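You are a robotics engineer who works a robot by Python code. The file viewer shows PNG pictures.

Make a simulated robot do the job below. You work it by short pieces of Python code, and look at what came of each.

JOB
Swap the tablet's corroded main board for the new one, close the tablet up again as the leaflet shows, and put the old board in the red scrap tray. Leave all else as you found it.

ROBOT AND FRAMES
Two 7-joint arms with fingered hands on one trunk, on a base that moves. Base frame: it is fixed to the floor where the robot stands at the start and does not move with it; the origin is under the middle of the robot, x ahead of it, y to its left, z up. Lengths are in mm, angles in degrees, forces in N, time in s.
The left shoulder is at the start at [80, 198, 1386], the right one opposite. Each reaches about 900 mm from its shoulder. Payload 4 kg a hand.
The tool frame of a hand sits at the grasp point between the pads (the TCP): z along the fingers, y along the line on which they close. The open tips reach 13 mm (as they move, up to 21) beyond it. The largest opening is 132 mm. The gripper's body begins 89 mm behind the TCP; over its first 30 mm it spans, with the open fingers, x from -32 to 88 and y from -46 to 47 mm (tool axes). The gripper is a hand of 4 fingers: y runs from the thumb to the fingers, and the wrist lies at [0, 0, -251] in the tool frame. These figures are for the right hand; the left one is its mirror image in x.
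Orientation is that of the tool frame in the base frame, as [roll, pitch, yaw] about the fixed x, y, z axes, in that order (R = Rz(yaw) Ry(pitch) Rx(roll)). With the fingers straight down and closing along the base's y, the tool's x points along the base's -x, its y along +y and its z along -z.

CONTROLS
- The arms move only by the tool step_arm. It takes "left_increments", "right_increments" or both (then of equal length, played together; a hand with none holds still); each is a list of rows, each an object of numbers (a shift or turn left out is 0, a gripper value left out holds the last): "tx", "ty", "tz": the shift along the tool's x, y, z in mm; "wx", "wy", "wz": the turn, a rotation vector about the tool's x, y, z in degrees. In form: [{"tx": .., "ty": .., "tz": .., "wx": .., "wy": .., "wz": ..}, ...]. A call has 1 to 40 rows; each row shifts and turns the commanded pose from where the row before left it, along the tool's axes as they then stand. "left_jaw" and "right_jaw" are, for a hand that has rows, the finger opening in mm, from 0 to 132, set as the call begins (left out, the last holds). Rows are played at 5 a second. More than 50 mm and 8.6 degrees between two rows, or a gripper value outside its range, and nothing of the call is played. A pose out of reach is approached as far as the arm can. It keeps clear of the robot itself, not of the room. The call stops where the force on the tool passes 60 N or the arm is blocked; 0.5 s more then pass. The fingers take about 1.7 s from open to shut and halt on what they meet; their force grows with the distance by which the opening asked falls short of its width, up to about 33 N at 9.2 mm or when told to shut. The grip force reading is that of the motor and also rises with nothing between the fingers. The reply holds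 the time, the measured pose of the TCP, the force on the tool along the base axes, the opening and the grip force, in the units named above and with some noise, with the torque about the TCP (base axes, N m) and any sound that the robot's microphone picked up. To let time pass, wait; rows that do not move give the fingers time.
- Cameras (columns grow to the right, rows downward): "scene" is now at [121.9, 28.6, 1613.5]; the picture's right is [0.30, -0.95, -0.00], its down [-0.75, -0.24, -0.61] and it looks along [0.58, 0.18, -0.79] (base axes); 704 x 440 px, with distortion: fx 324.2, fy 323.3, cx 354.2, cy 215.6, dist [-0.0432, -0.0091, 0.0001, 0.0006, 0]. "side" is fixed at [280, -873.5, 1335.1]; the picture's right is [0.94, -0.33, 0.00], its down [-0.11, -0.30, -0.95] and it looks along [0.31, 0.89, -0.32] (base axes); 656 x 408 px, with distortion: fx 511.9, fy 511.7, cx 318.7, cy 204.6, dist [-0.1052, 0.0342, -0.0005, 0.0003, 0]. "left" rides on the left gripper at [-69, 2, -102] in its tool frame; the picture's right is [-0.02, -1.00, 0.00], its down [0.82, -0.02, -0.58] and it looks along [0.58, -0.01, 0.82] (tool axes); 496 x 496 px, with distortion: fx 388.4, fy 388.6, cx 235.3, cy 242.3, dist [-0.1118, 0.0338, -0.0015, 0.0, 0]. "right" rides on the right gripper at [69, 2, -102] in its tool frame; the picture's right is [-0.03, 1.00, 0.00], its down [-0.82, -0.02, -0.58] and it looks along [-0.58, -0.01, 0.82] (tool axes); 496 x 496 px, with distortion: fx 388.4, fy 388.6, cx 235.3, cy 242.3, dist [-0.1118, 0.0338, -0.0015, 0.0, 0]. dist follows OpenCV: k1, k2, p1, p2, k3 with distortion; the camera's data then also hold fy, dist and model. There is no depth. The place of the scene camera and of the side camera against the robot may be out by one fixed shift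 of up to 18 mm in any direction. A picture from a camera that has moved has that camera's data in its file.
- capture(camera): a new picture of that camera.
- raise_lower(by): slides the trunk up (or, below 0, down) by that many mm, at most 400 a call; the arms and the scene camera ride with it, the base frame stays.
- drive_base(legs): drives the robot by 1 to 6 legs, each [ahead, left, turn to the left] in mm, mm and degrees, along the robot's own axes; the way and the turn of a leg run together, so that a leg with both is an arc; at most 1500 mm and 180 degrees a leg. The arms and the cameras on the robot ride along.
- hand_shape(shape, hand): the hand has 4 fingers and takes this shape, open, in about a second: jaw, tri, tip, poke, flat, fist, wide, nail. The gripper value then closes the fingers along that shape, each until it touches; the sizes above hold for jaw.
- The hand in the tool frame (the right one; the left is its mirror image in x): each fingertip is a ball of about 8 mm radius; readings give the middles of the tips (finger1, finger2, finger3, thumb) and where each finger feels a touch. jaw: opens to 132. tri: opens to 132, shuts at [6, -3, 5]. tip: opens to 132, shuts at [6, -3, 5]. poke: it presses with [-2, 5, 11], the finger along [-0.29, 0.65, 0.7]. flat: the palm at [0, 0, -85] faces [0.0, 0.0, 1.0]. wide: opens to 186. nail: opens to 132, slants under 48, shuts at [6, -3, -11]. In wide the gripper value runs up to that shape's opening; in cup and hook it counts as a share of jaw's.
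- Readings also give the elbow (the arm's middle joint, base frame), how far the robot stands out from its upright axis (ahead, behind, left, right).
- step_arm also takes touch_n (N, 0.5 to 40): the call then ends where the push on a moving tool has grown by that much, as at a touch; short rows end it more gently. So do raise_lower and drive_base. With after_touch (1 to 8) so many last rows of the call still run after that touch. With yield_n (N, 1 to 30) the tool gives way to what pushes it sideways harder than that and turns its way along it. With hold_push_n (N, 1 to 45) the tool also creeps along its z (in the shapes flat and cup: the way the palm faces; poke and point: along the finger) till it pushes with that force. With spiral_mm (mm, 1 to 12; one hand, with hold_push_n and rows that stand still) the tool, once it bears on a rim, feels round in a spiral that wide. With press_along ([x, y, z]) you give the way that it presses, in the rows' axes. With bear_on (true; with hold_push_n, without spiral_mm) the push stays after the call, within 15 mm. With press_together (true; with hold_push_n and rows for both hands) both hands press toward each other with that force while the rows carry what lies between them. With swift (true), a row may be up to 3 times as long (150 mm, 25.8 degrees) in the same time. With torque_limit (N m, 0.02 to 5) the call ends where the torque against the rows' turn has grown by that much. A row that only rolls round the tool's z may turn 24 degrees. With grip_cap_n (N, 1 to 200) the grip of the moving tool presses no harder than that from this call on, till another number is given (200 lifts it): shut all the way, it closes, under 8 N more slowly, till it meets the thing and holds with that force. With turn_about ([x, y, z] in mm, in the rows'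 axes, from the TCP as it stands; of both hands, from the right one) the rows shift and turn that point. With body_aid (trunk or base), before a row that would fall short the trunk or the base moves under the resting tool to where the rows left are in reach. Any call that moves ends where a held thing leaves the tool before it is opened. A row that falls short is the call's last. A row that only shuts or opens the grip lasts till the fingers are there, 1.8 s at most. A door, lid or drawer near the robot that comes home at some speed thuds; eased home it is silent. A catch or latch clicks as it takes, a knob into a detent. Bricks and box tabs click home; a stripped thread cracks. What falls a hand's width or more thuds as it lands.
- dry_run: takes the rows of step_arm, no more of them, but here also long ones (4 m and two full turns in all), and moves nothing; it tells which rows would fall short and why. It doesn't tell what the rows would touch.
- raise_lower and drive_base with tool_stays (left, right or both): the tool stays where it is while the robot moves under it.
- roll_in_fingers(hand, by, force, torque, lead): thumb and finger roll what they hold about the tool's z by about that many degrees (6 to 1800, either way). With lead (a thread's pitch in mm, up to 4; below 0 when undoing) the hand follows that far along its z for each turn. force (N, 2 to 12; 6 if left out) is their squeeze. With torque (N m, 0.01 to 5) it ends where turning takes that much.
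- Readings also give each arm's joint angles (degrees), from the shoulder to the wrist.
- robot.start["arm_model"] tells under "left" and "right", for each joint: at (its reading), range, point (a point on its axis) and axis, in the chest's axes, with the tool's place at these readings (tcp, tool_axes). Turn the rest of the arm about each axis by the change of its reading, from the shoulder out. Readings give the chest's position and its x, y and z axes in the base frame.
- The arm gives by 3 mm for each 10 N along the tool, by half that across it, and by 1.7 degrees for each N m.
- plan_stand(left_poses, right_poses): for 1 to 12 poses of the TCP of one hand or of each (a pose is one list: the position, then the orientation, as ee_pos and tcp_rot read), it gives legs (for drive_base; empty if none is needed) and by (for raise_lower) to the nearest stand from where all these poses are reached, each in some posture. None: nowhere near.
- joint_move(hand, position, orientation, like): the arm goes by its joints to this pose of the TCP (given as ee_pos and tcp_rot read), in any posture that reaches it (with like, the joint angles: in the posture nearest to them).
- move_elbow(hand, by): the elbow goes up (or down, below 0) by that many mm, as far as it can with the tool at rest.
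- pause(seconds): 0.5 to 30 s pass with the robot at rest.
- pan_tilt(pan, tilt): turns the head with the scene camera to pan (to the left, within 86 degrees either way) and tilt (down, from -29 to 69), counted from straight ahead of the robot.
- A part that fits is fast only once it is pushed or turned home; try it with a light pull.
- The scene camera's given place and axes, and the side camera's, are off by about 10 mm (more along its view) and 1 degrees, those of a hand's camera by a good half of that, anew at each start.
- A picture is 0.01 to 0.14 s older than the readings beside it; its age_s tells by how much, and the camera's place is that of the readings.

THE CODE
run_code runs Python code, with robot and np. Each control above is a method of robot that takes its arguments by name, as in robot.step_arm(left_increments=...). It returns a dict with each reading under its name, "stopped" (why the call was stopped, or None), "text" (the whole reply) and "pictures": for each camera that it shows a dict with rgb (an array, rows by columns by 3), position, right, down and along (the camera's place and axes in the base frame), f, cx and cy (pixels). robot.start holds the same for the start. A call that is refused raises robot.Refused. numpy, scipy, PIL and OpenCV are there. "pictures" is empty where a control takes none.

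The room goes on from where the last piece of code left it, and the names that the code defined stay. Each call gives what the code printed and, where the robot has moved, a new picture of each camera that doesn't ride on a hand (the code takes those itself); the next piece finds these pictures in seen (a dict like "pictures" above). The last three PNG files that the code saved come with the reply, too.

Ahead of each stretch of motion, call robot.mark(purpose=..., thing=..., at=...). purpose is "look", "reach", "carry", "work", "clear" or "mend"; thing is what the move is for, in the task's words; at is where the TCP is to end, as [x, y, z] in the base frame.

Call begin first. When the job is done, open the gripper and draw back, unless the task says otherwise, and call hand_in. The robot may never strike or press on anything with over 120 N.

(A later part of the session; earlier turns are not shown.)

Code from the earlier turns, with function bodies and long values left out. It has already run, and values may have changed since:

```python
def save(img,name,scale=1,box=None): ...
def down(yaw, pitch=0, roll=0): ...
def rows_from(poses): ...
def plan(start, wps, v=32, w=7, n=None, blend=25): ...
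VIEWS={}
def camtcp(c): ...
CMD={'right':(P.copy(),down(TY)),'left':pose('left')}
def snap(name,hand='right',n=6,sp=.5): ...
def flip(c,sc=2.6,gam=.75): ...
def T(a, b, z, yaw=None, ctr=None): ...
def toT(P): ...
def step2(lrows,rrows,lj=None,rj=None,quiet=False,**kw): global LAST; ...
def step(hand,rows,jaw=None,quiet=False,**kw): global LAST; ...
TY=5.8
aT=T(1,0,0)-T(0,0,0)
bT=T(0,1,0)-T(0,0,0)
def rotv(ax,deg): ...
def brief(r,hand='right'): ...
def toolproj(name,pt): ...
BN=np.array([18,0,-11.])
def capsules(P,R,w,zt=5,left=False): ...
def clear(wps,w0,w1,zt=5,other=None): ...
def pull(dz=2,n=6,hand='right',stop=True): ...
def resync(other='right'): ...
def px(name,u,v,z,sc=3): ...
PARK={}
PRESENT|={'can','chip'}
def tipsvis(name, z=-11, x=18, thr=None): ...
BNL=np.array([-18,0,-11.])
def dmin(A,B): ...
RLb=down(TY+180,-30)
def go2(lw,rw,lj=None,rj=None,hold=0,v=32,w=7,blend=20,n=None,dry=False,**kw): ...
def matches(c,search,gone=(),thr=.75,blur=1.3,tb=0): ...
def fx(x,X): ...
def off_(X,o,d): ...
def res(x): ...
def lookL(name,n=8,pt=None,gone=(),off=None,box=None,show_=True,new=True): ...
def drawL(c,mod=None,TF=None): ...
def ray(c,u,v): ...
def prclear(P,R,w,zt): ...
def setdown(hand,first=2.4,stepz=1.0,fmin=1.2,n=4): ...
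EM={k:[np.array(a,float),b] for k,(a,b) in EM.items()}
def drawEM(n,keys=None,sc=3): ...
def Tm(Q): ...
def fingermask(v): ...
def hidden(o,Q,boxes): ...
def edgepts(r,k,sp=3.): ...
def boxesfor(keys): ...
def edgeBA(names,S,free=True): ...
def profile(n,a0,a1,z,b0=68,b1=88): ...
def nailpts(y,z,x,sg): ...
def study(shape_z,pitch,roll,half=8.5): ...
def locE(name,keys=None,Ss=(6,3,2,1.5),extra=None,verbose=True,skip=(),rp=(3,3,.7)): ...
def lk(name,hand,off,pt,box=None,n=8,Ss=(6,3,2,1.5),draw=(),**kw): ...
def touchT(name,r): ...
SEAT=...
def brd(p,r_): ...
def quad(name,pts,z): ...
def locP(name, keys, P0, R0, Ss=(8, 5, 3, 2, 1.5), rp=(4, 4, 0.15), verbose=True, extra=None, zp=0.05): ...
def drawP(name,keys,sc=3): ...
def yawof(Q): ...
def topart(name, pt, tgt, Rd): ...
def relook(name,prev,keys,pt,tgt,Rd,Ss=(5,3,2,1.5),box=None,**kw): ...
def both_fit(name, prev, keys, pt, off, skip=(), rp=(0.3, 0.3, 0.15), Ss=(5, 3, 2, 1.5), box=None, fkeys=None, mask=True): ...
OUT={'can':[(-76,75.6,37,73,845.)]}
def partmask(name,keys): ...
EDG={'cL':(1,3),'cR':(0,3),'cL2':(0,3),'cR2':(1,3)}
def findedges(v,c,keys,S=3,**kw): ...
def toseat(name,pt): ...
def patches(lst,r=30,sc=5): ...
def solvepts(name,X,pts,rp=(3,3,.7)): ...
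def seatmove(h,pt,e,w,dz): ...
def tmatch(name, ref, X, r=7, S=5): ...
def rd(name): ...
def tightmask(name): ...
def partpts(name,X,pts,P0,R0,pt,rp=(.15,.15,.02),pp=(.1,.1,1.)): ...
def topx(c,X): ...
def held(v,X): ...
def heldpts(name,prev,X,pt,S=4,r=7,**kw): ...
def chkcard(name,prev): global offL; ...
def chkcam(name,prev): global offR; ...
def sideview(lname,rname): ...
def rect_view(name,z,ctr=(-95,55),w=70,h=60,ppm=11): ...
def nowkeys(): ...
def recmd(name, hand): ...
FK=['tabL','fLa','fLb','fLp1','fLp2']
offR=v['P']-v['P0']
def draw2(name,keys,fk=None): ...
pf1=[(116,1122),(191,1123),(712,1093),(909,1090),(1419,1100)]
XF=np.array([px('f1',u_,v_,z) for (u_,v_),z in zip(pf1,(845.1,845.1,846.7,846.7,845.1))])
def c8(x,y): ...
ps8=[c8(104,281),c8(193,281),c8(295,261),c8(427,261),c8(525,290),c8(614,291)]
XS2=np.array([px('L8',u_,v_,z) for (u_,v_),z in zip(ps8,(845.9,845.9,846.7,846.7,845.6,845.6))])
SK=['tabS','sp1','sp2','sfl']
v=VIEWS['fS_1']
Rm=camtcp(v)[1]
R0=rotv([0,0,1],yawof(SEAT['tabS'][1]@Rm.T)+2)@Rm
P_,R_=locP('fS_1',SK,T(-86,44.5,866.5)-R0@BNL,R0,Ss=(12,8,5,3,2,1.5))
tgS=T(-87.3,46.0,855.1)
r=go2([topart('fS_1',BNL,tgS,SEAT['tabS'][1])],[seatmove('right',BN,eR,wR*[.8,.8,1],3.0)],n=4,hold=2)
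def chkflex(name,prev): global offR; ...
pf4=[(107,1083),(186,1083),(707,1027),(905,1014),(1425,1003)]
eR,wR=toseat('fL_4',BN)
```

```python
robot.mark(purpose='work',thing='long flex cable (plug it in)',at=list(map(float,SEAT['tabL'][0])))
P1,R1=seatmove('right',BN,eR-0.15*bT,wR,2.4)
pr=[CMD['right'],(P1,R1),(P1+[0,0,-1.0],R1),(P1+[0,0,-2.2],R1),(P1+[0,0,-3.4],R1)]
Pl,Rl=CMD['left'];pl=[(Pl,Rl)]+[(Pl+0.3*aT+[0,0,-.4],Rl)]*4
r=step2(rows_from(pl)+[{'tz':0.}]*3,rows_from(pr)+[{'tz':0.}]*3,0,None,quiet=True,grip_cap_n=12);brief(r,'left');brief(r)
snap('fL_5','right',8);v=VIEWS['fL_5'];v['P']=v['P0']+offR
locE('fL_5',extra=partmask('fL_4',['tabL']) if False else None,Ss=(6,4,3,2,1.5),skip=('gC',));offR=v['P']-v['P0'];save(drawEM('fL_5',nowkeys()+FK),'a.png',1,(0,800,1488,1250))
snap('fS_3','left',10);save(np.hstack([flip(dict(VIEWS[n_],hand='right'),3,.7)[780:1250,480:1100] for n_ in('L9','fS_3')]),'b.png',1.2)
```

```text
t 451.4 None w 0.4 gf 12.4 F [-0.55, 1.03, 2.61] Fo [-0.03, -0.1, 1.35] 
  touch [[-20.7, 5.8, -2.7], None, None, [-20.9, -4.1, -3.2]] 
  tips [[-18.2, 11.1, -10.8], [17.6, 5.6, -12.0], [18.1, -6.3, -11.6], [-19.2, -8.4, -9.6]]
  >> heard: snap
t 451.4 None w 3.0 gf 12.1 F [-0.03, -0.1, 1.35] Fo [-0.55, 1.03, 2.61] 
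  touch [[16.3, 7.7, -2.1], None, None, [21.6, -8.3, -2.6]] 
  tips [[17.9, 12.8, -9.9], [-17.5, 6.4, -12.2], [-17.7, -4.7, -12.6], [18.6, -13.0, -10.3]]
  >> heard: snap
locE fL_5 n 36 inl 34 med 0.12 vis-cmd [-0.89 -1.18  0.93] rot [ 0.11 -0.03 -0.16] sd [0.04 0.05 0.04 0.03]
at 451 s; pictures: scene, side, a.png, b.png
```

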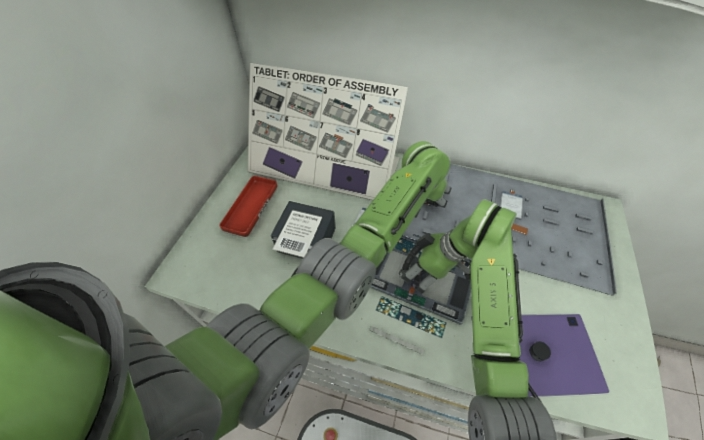

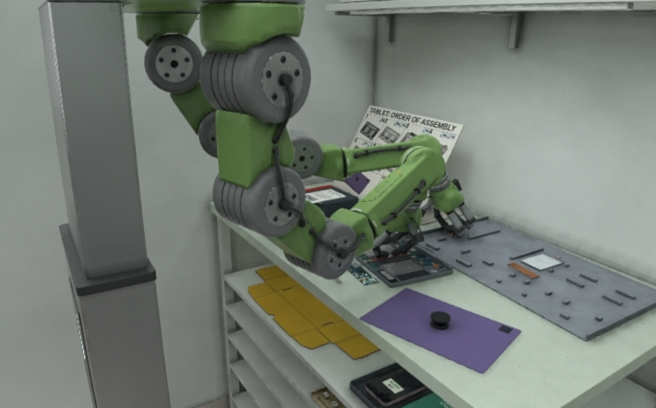

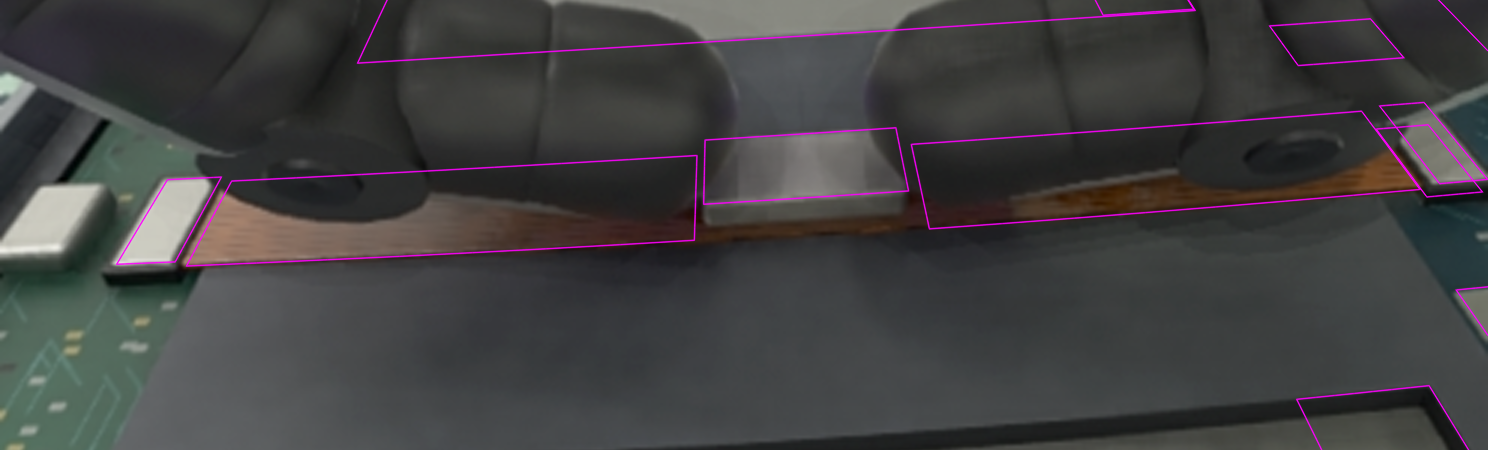

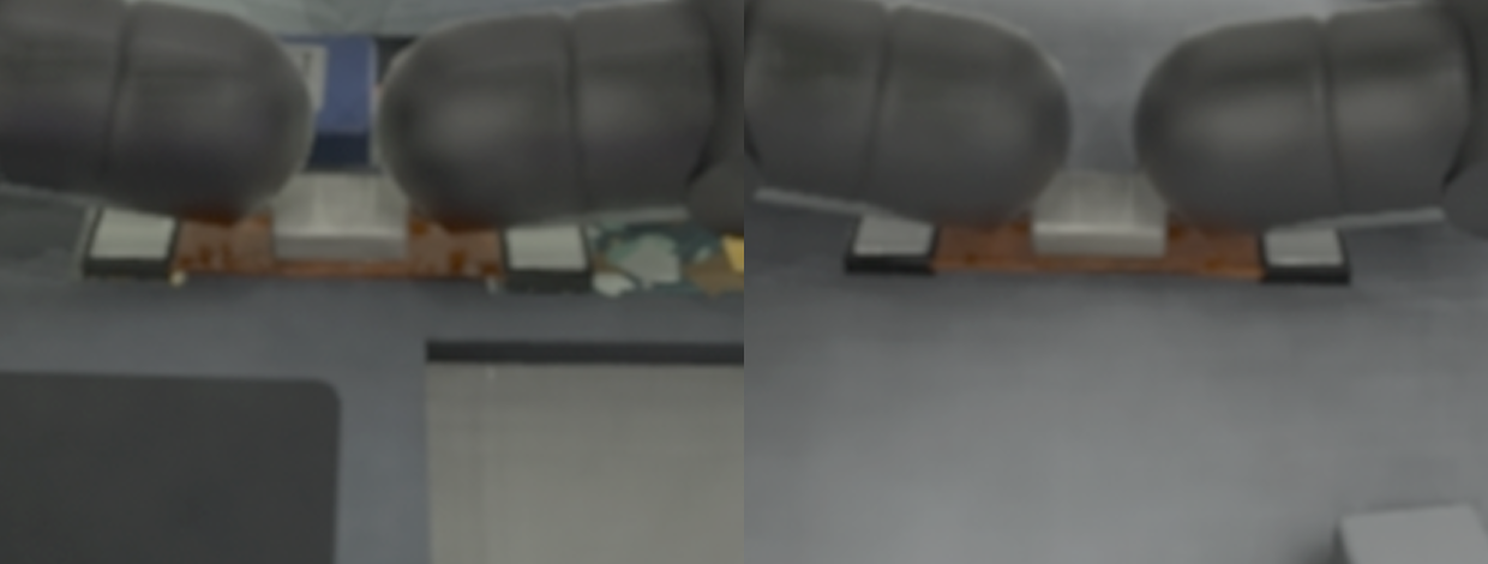

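```python
PRESENT.add('tabL')
Pl,Rl=CMD['left'];Pr,Rr=CMD['right']
robot.mark(purpose='carry',thing='short flex cable (left hand); right hand lets go of the long flex cable',at=list(map(float,SEAT['tabS'][0])))
pl=[(Pl,Rl)]+[(Pl+[0,0,z],Rl) for z in(.5,1.5,3.5,6.5,10,14)]
pr=[(Pr,Rr)]+[(Pr+[0,0,z],Rr) for z in(.3,.8,1.6,3.5,7,11)]
r=step2(rows_from(pl),rows_from(pr),None,16,quiet=True);brief(r,'left');brief(r)
snap('fL_6','right',8);v=VIEWS['fL_6'];v['P']=v['P0']+offR-[0,0,.5];locE('fL_6',Ss=(6,4,3,2,1.5));offR=v['P']-v['P0'];save(drawEM('fL_6',nowkeys()+FK),'a.png',1,(0,800,1488,1300))
Pr,Rr=CMD['right'];Pl,Rl=CMD['left']
Pb=recmd('bR_park','right');Rb=PARK['batR'][1];print(Pb-PARK['batR'][0],VIEWS['bR_park']['w'],np.round(rd('bR_park')-rd('bR_park0'),1))
snap('tmp','left',3);dL=CMD['left'][0]-rd('tmp');print(dL)
Psl=rd('L8')+dL+0.3*aT+[0,0,7]
Rmid=down(TY+30,28)
rw=[(Pr+[0,0,12]+10*aT,Rr),(T(120,110,884)-Rmid@BN,Rmid),(Pb+[0,0,22],Rb),(Pb+[0,0,9],Rb)]
lw=[(Pl+[0,0,10],Rl),(Psl+[0,0,14],RLb),(Psl,RLb)]
pr=plan(CMD['right'],rw,blend=40);N=len(pr)-1;pl=plan(CMD['left'],lw,n=N,blend=20)
print(N,[round(dmin(capsules(a[0],a[1],5,-11,True),capsules(b[0],b[1],50,-10))) for a,b in zip(pl,pr)])
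lr=rows_from(pl)+[{'tz':0.}]*2;rr=rows_from(pr)+[{'tz':0.}]*2
t=robot.dry_run(left_increments=lr,right_increments=rr)['text'];print(t[:300])
```

```text
t 453.9 None w 0.3 gf 12.2 F [0.1, 0.3, 1.1] Fo None 
  touch [[-21.2, 6.2, -2.7], None, None, [-20.4, -4.1, -3.3]] 
  tips [[-18.2, 11.1, -10.8], [17.6, 5.6, -12.0], [18.1, -6.3, -11.6], [-19.2, -8.4, -9.6]]
t 453.9 None w 16.3 gf 0.1 F [0.8, -0.1, 0.5] Fo None 
  touch None 
  tips [[18.3, 16.0, -10.6], [-18.5, 15.6, -10.3], [-18.8, -16.4, -11.1], [18.0, -15.9, -10.2]]
locE fL_6 n 81 inl 75 med 0.18 vis-cmd [-0.85 -1.64 -0.15] rot [ 0.03  0.01 -0.16] sd [0.04 0.04 0.04 0.03]
[-0.47 -0.57  2.69] 51.5 [-0.9 -0.9  1.6]
[ 0.8  -0.44  0.91]
18 [42, 44, 49, 57, 68, 68, 67, 69, 58, 55, 65, 72, 91, 114, 145, 184, 220, 223, 223]
every row is in reach
left fingertips at the last pose, as now bent (base frame): [[850.0, 179.0, 861.0], [880.0, 187.0, 880.0], [879.0, 199.0, 880.0], [848.0, 199.0, 860.0]]
right fingertips at the last pose, as now bent (base frame): [[1120.0, -30.0, 868.0], [1150.0, -24.0, 886.0], [1156.0, -56.0,
at 454 s; pictures: scene, side, a.png
```

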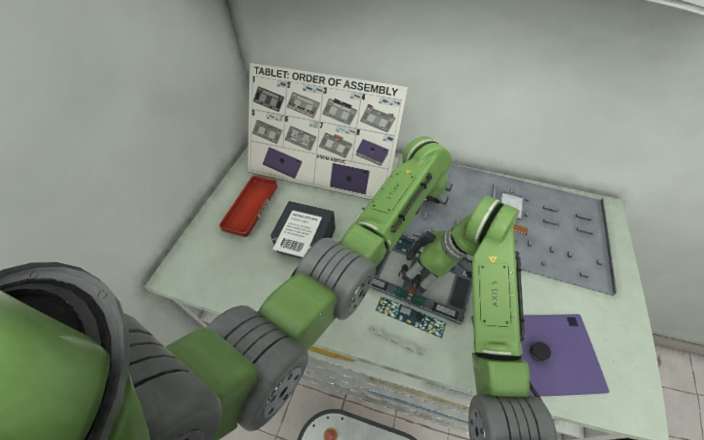

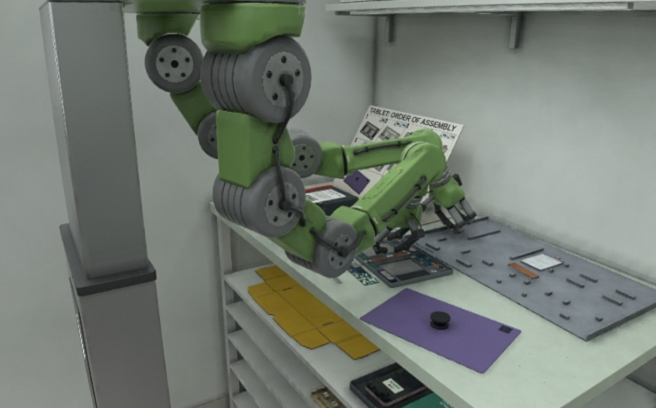

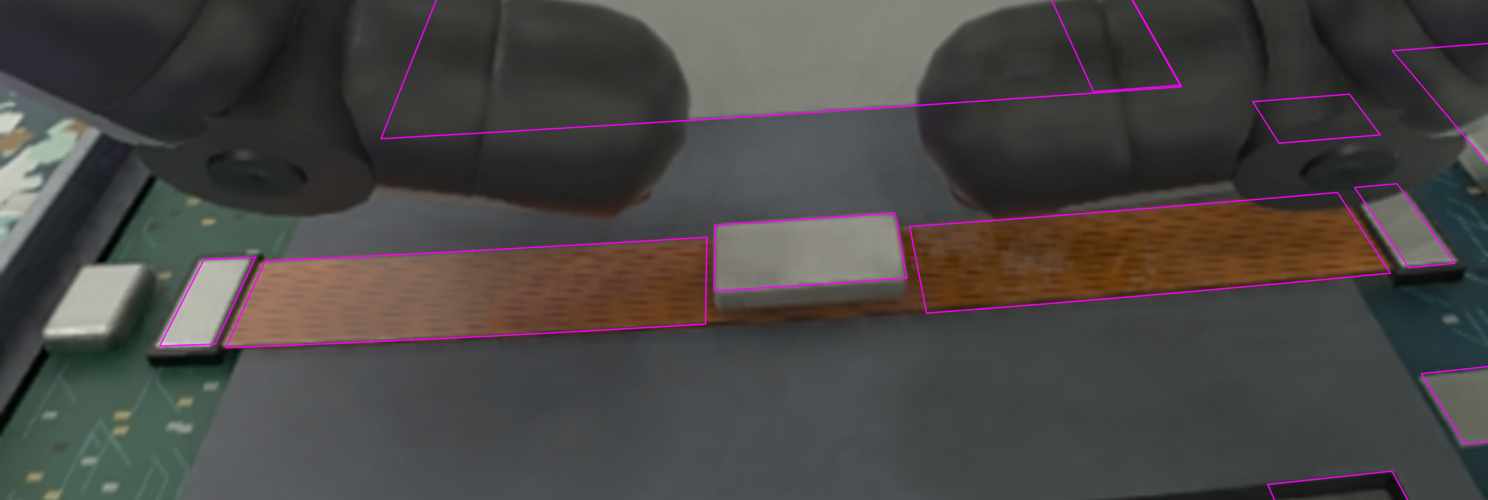

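```python
r=step2(lr,rr,None,50,quiet=True);brief(r,'left');brief(r)
snap('fS_4','left',12);v=VIEWS['fS_4'];v['P']=v['P0']+(VIEWS['L8']['P']-rd('L8'))+(rd('fS_4')-v['P0'])
pl8=[c8(450,345),c8(358,390),c8(388,133),c8(343,46)]
XL=np.array([px('L8',u_,v_,z) for (u_,v_),z in zip(pl8,(846.15,846.15,848.7,848.7))]+[px('L8',300+145/1.3,650+580/1.3,846.15),px('L8',300+1175/1.3,650+464/1.3,845.05),px('L8',300+1052/1.3,650+463/1.3,845.05)]);print(np.round([toT(x) for x in XL],1))
save(drawEM('fS_4',nowkeys()+['sock','sp1','sp2']),'b.png',1.3,(300,650,1400,1400))
snap('bR_1','right',8);save(np.hstack([flip(VIEWS[n_],1.5) for n_ in('n2','bR_1')]),'a.png')
for n_ in('n1','n2','n3','n4'):print(n_,np.round(toT(VIEWS[n_]['P']+VIEWS[n_]['R']@BN),2),VIEWS[n_]['w'])
```

```text
t 458.7 None w 0.2 gf 12.2 F [-0.06, 0.08, -0.04] Fo [0.18, 0.18, -0.09] 
  touch [[-21.1, 5.4, -2.3], None, None, [-20.7, -4.2, -3.1]] 
  tips [[-18.2, 11.1, -10.8], [17.6, 5.6, -12.0], [18.1, -6.3, -11.6], [-19.2, -8.4, -9.6]]
t 458.7 None w 49.6 gf 0.1 F [0.18, 0.18, -0.09] Fo [-0.06, 0.08, -0.04] 
  touch None 
  tips [[19.3, 33.5, -9.9], [-18.3, 33.0, -9.9], [-17.6, -33.6, -10.2], [19.2, -33.2, -8.8]]
[[ -80.6   31.2  846.2]
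 [ -86.8   26.6  846.2]
 [ -84.8   54.9  848.7]
 [ -89.    70.2  848.7]
 [-116.1   26.4  846.2]
 [ -48.2   41.4  845. ]
 [ -56.9   41.5  845. ]]
n1 [ 52.29 -11.85 876.46] 51.4
n2 [ 52.6  -11.32 856.15] 49.3
n3 [ 52.25 -11.26 855.76] 40.7
n4 [ 51.81 -11.5  864.69] 41.8
at 459 s; pictures: scene, side, b.png, a.png
```

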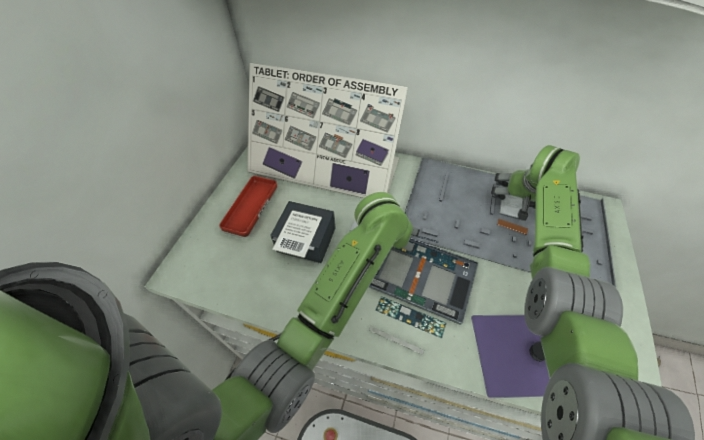

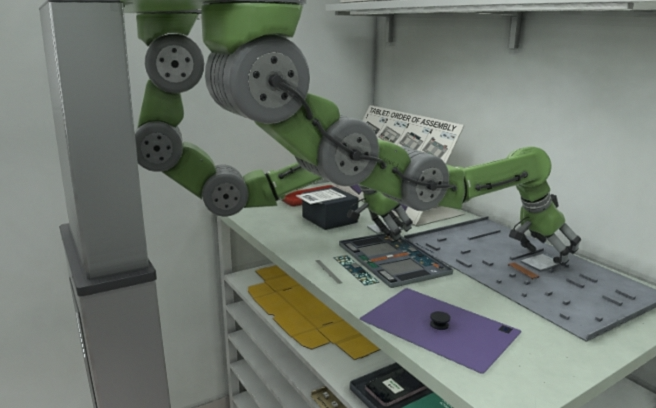

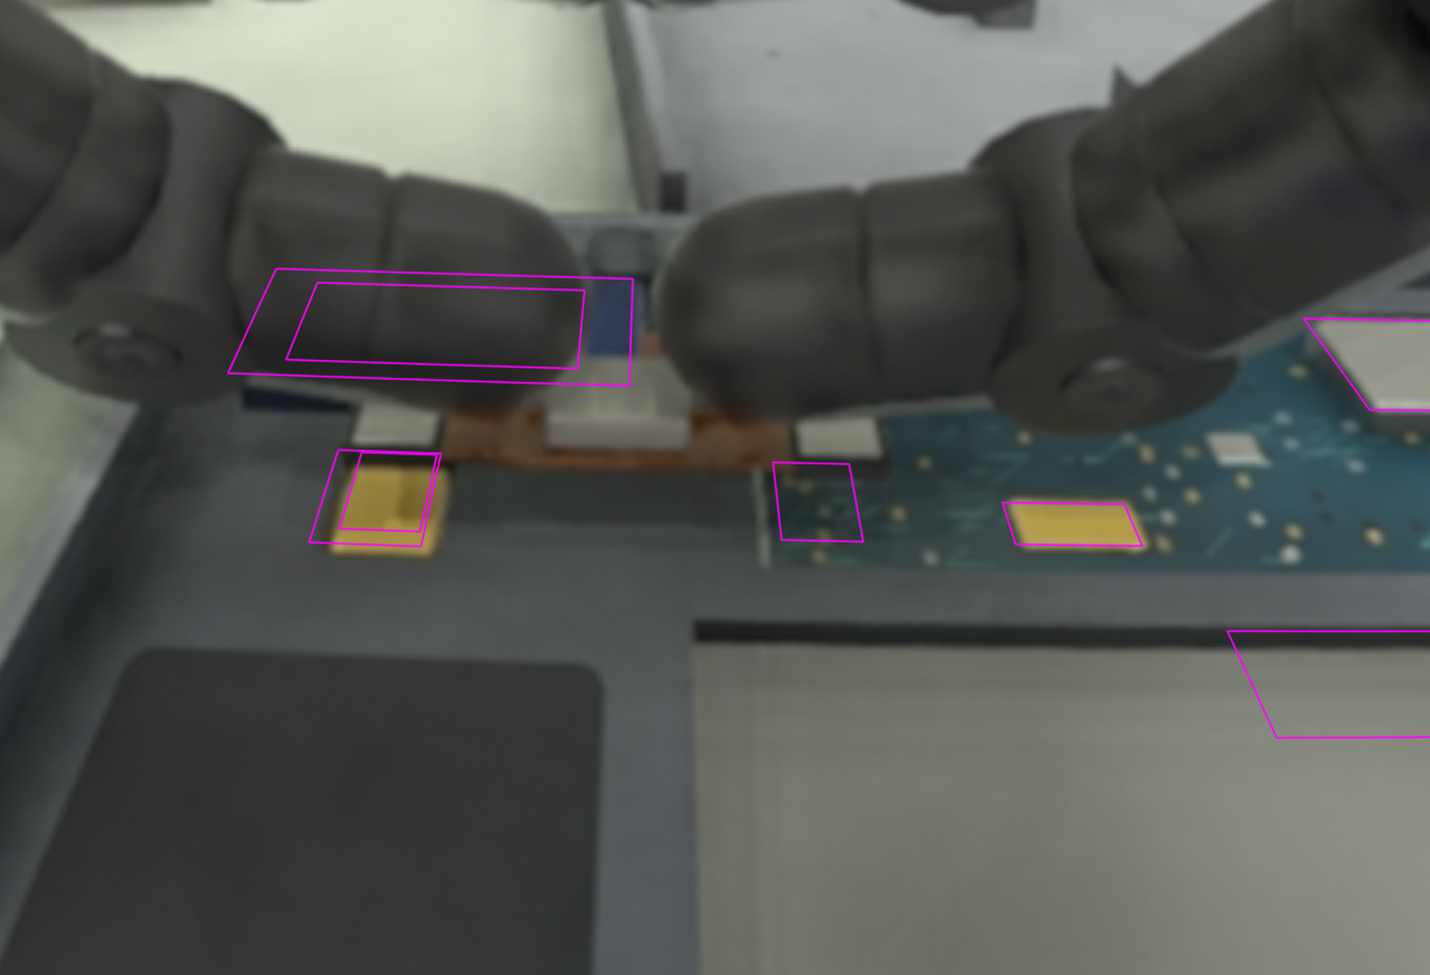

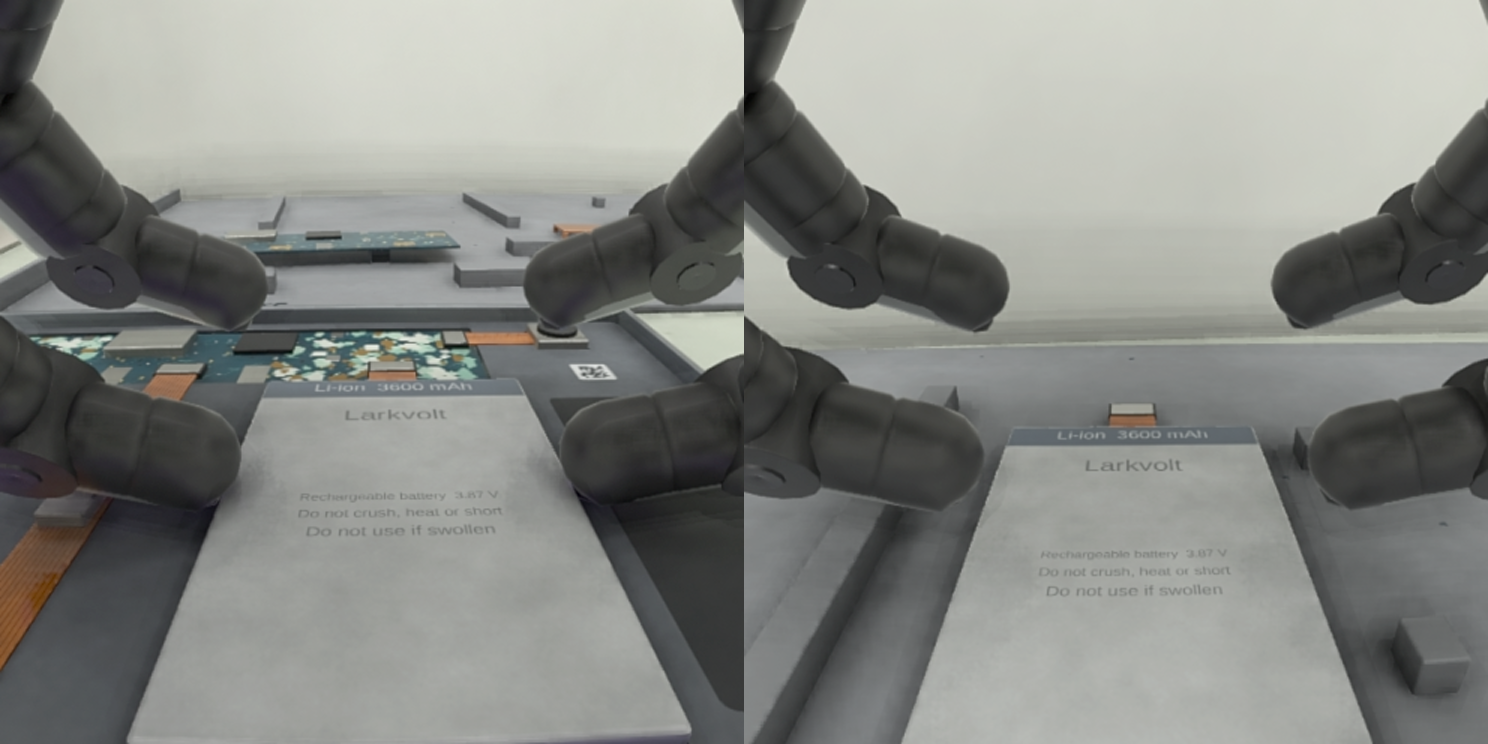

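```python
XL2=XL[[0,1,4,5,6]]
v=VIEWS['fS_4'];solvepts('fS_4',XL2,tmatch('fS_4','L8',XL2,S=8));offL=v['P']-v['P0'];print(np.round(toT(v['P']+v['R']@BNL),2))
VIEWS['L8']['Pp'],VIEWS['L8']['Rp']=SEAT['tabS']
def c4_(x,y):return (300+x/1.3,650+y/1.3)
XS3=np.array([px('L8',*c8(x,y),z) for x,y,z in[(110,262,847),(187,263,847),(295,260,846.7),(427,261,846.7),(531,267,847),(608,268,847)]])
ps4=[c4_(353,445),c4_(436,446),c4_(547,447),c4_(690,450),c4_(800,455),c4_(882,457)]
save(patches([('L8',[tuple(int(round(q)) for q in c8(x,y)) for x,y in[(110,262),(187,263),(295,260),(427,261),(531,267),(608,268)]]),('fS_4',[tuple(int(round(q)) for q in p) for p in ps4])],r=24,sc=5),'b.png')
partpts('fS_4',XS3,ps4,*SEAT['tabS'],BNL,rp=(.3,.2,.05),pp=(.1,.1,.7));eL,wL=toseat('fS_4',BNL)
# battery model
def cn(x,y):return (x*2+.5,y*2+.5)
EM['bRband']=[quad('n2',[cn(268,381),cn(519,379),cn(526,394),cn(260,397)],849.6),'dark'];EDG['bRband']=(2,)
EM['bRplug']=[quad('n2',[cn(371,362),cn(413,361),cn(414,369),cn(370,370)],847.),'light']
print(EM['bRband'][0],EM['bRplug'][0]);RK=['batR','bRband','bRplug']
SEAT['batR']=(VIEWS['n3']['P'].copy(),VIEWS['n3']['R'].copy())
P_,R_=locP('n2',RK,VIEWS['n2']['P'],VIEWS['n2']['R'],Ss=(3,2,1.5));print(np.round(toT(P_+R_@BN),2))
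relook('bR_2','bR_1',RK,BN,T(52.2,-11.2,868),SEAT['batR'][1],Ss=(12,8,5,3,2,1.5),box=(0,650,1488,1488))
```

```text
match 0.98 [-0.5  1. ]   match 1.00 [-0.25  0.5 ]   match 0.98 [-0.25  0.  ]   match 0.84 [1. 6.]   match 0.98 [-1.25 -0.5 ]
res [-0.11  0.37 -0.6   0.54  0.29 -0.48 -0.82 -3.32  1.3   2.82] vis-cmd [ 0.96 -1.08 -0.66] [ 0.15  0.05 -0.87]
[-86.45  45.97 861.68]
res [ 0.08 -0.06  0.47 -0.31 -0.51  0.39  0.13  0.47 -0.03 -0.18 -0.14 -0.19] rel [-87.59  44.4  856.01] rot a,b,z [0.34 0.1  1.23]
  to seat: a -1.13 b -1.57 z -5.66 about a 0.15 b 0.47 yaw 1.85
[ 24.14  79.93  21.81  29.53 849.6 ] [ 46.83  57.35  41.12  46.02 847.  ]
locP n2 n 53 inl 47 med 0.15 d [-0.26 -0.14  0.21 -0.01  0.02  0.02] sd [0.19 0.04 0.06 0.07 0.06 0.04]
[ 52.72 -11.59 856.37]
locP bR_2 n 57 inl 57 med 0.09 d [-0.48 -1.89  0.31 -0.03  0.05  0.51] sd [0.18 0.04 0.07 0.07 0.06 0.04]
  rel [ 54.24 -11.82 868.33] yaw 0.51
at 459 s; pictures: b.png, a.png
```

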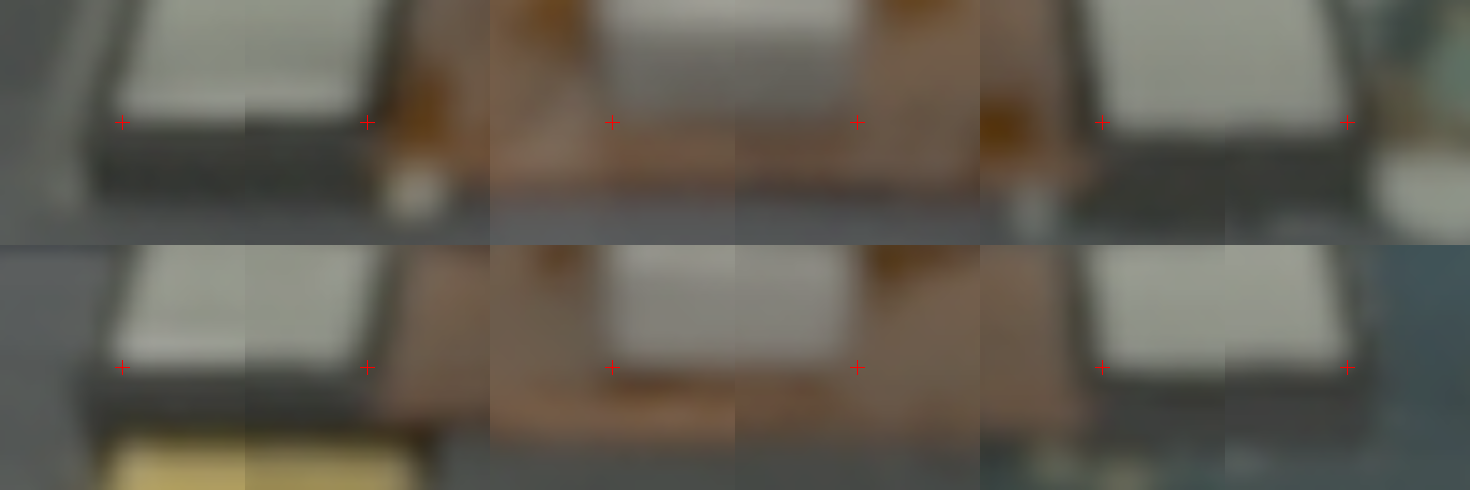

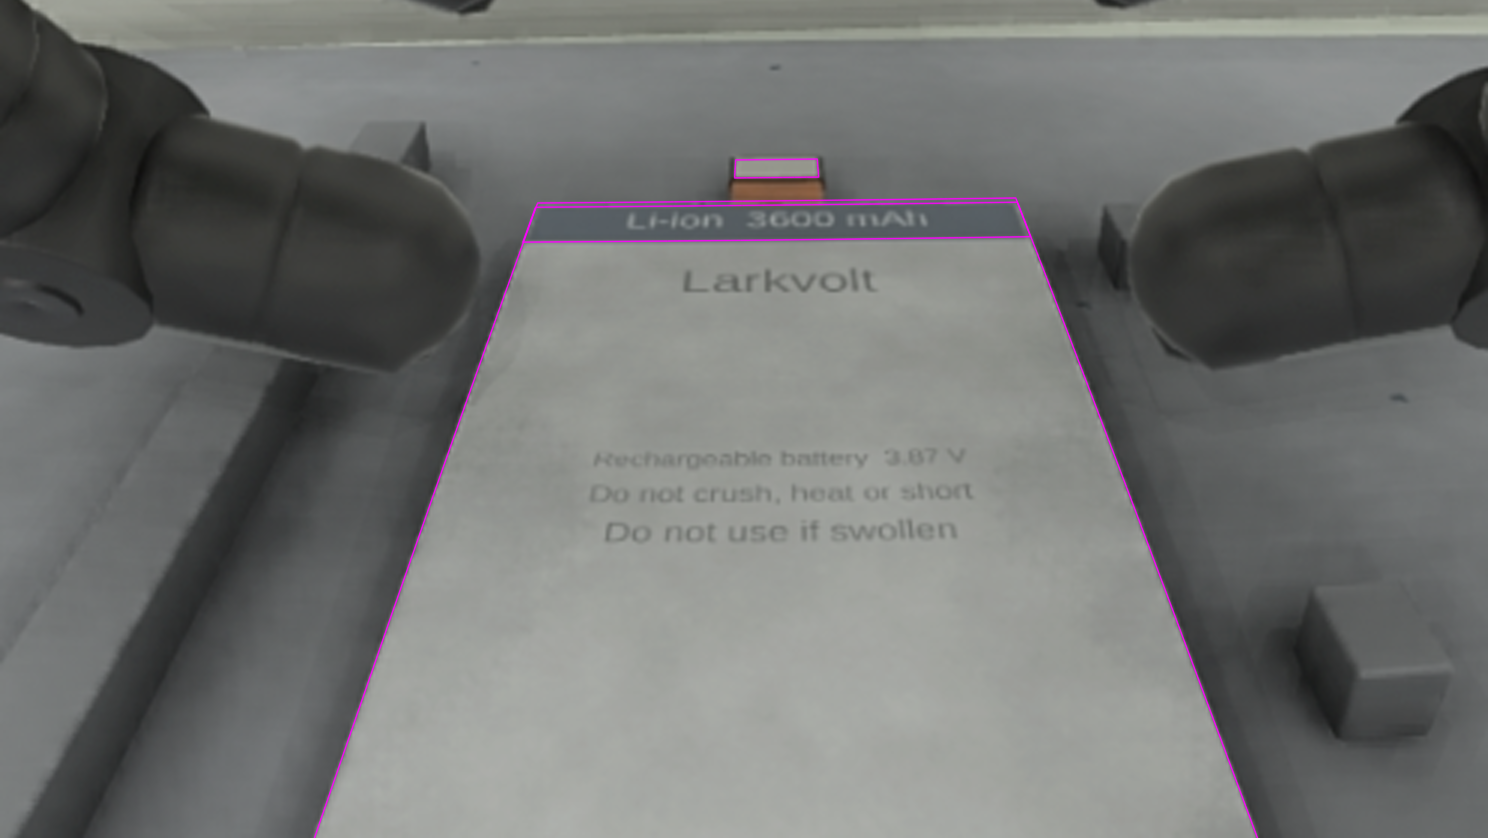

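```python
XL2=XL[[0,1,4,6]]
v=VIEWS['fS_4'];solvepts('fS_4',XL2,tmatch('fS_4','L8',XL2,S=6));offL=v['P']-v['P0'];eL,wL=toseat('fS_4',BNL)
tgR=T(52.2,-11.2,856.0)
r=go2([seatmove('left',BNL,eL,wL*[0,0,.8],2.0)],[topart('bR_2',BN,tgR,SEAT['batR'][1])],n=5,hold=2);brief(r,'left');brief(r)
def chkfs(name,prev):
    global offL
    snap(name,'left',12);v=VIEWS[name];v['P']=v['P0']+offL
    heldpts(name,prev,XS3[[1,2,3,4,5]],BNL,r=5,S=4,rp=(.3,.2,.05),pp=(.1,.1,.7))
    solvepts(name,XL2,tmatch(name,'L8',XL2,S=8));offL=v['P']-v['P0'];save(drawEM(name,['sp1','sp2','gL','card']),'b.png',1.6,(450,800,1300,1200));return toseat(name,BNL)
eL,wL=chkfs('fS_5','fS_4')
relook('bR_3','bR_2',RK,BN,tgR,SEAT['batR'][1],Ss=(6,4,3,2,1.5),box=(0,650,1488,1488))
```

```text
match 0.98 [ 0.25 -0.25]   match 1.00 [ 0.5 -0.5]   match 0.98 [-0.25  0.5 ]   match 0.98 [-1.5 -3. ]
res [-0.27 -0.91 -0.12 -0.31  0.09  0.55  0.33  0.72] vis-cmd [ 1.05 -0.33 -0.49] [ 0.03 -0.03  0.25]
  to seat: a -0.81 b -1.71 z -5.80 about a 0.08 b 0.60 yaw 0.73
  move [  0.3    2.11 -12.33] yaw -0.51
t 460.2 None w 0.2 gf 12.1 F [-0.1, -0.31, 0.12] Fo [-0.39, -0.14, 0.88] 
  touch [[-21.0, 5.9, -3.4], None, None, [-21.2, -4.3, -3.5]] 
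  tips [[-18.2, 11.1, -10.8], [17.6, 5.6, -12.0], [18.1, -6.3, -11.6], [-19.2, -8.4, -9.6]]
t 460.2 None w 49.6 gf 0.1 F [-0.39, -0.14, 0.88] Fo [-0.1, -0.31, 0.12] 
  touch [None, None, None, [20.9, -27.5, -5.1]] 
  tips [[19.3, 33.5, -9.9], [-18.3, 33.0, -9.9], [-17.6, -33.6, -10.2], [19.2, -33.2, -8.8]]
   match 0.91 [0.   0.75]   match 0.99 [-0.25  0.25]   match 0.98 [0.25 0.5 ]   match 0.99 [ 0.   -0.25]   match 1.00 [0. 0.]
res [-0.08 -0.09  0.22  0.21 -0.23 -0.28  0.06  0.27  0.03 -0.12] rel [-87.63  44.27 855.99] rot a,b,z [-0.09  0.01  0.68]
   match 0.98 [ 2.25 -1.25]   match 1.00 [ 2.   -1.25]   match 0.97 [ 0.75 -1.5 ]   match 0.94 [ 1.   -2.75]
res [-0.47 -0.57 -0.1  -0.43  0.17  0.5   0.45  0.55] vis-cmd [ 0.87 -0.47  0.24] [ 0.04 -0.02  0.51]
  to seat: a -0.19 b 0.06 z -2.75 about a -0.03 b 0.55 yaw 0.74
locP bR_3 n 49 inl 49 med 0.15 d [ 0.13  0.09 -0.04 -0.01  0.09  0.08] sd [0.05 0.03 0.04 0.07 0.04 0.04]
  rel [ 52.15 -11.07 855.99] yaw 0.08
at 460 s; pictures: scene, side, b.png, a.png
```

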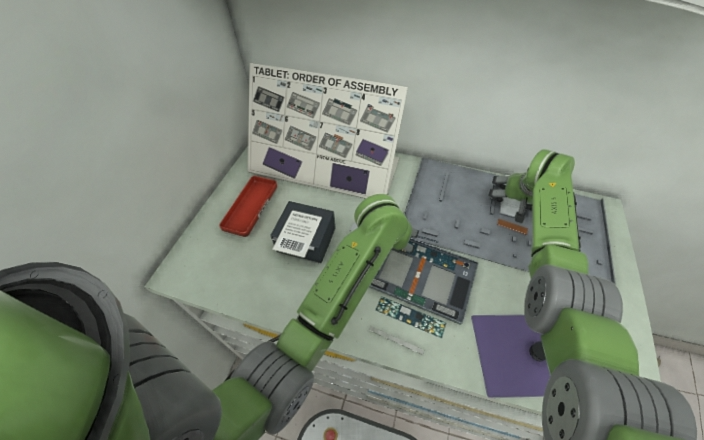

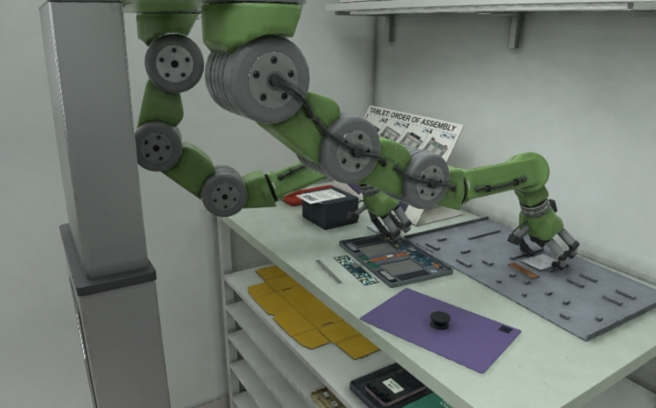

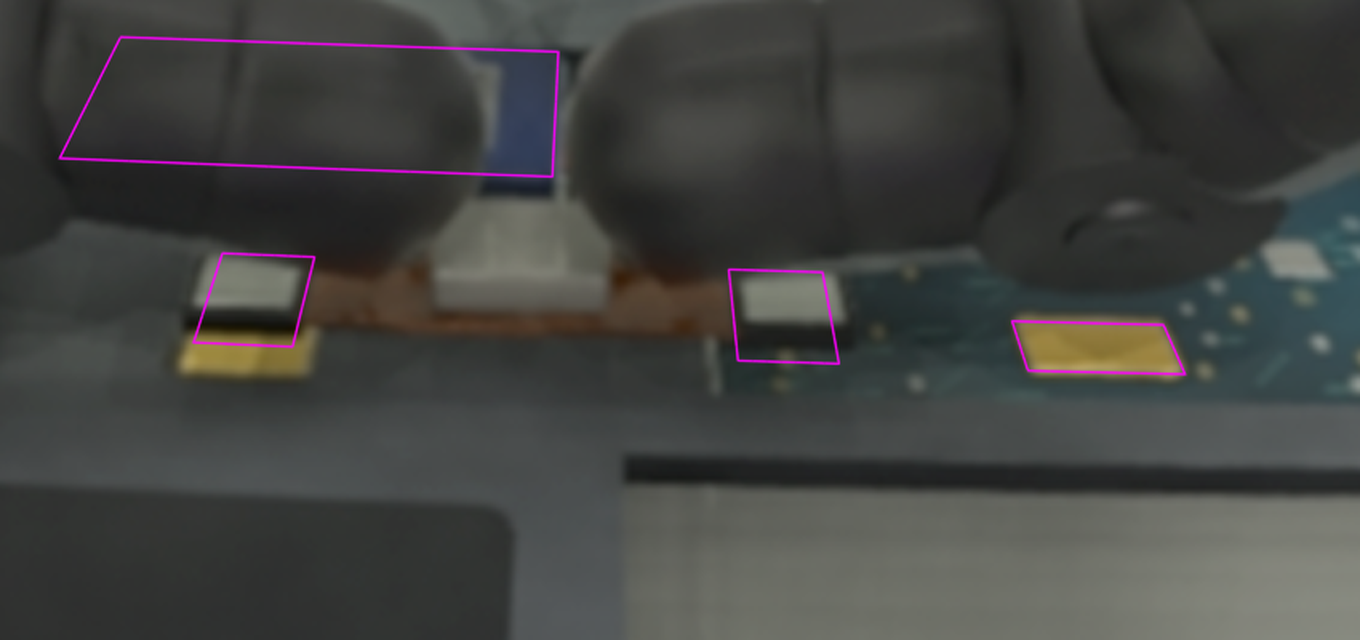

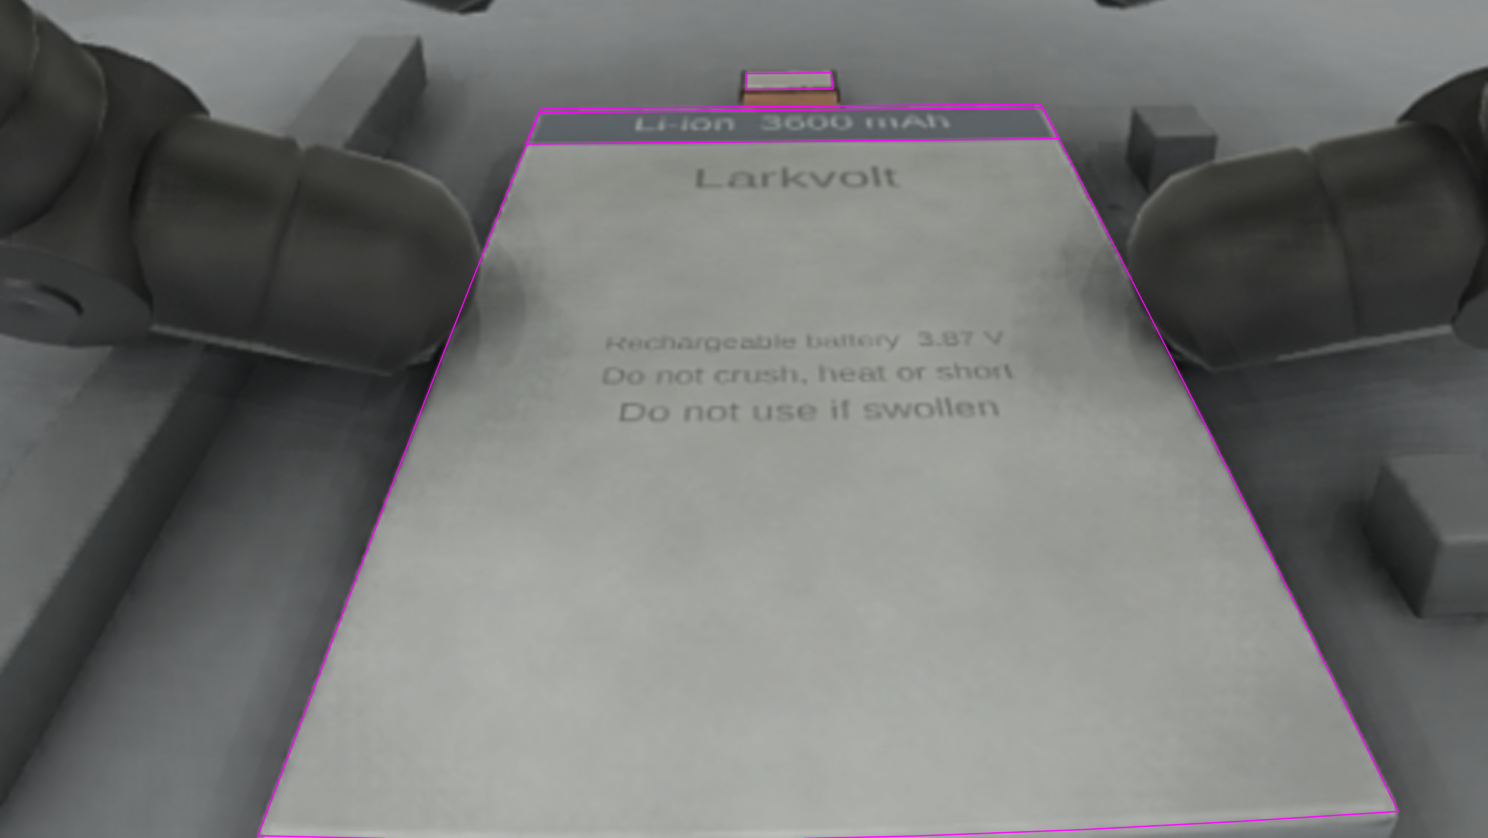

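```python
robot.mark(purpose='work',thing='short flex cable (plug it in)',at=list(map(float,SEAT['tabS'][0])))
P1,R1=seatmove('left',BNL,eL,wL*[0,0,.5],2.0)
r=step('left',rows_from([CMD['left'],(P1,R1),(P1+[0,0,-1.4],R1),(P1+[0,0,-2.9],R1)])+[{'tz':0.}]*3,quiet=True);brief(r,'left')
snap('fS_6','left',12);v=VIEWS['fS_6'];v['P']=v['P0']+offL
solvepts('fS_6',XL2,tmatch('fS_6','L8',XL2,S=8));offL=v['P']-v['P0'];save(drawEM('fS_6',['sp1','sp2','gL','card']),'b.png',1.6,(450,800,1300,1200))
robot.mark(purpose='reach',thing='right battery',at=list(map(float,CMD['right'][0])))
r=step('right',[{'tz':0.}]*6,jaw=30,quiet=True,grip_cap_n=20);brief(r)
```

```text
t 461.5 None w 0.3 gf 12.1 F [0.21, 0.48, 3.06] Fo [0.54, -0.2, 1.07] 
  touch [[-20.6, 5.6, -3.0], None, None, [-20.8, -3.8, -2.9]] 
  tips [[-18.2, 11.1, -10.8], [17.6, 5.6, -12.0], [18.1, -6.3, -11.6], [-19.2, -8.4, -9.6]]
  >> heard: snap
   match 0.99 [ 0.25 -2.5 ]   match 1.00 [ 0.5  -2.25]   match 0.97 [-0.25 -2.5 ]   match 0.97 [ 0.   -3.25]
res [ 0.03 -0.22 -0.17 -0.44  0.03  0.29  0.13  0.41] vis-cmd [ 0.94 -0.31  1.01] [-0.   -0.03  0.32]
t 463.2 None w 42.2 gf 9.9 F [0.52, -0.21, 1.22] Fo [0.03, 0.27, 3.23] 
  touch [[20.5, 28.5, -3.2], None, None, [20.7, -27.3, -2.8]] 
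  tips [[17.9, 31.6, -10.9], [-18.6, 19.2, -13.6], [-18.0, -19.6, -14.3], [19.5, -33.0, -10.2]]
at 463 s; pictures: scene, side, b.png
```

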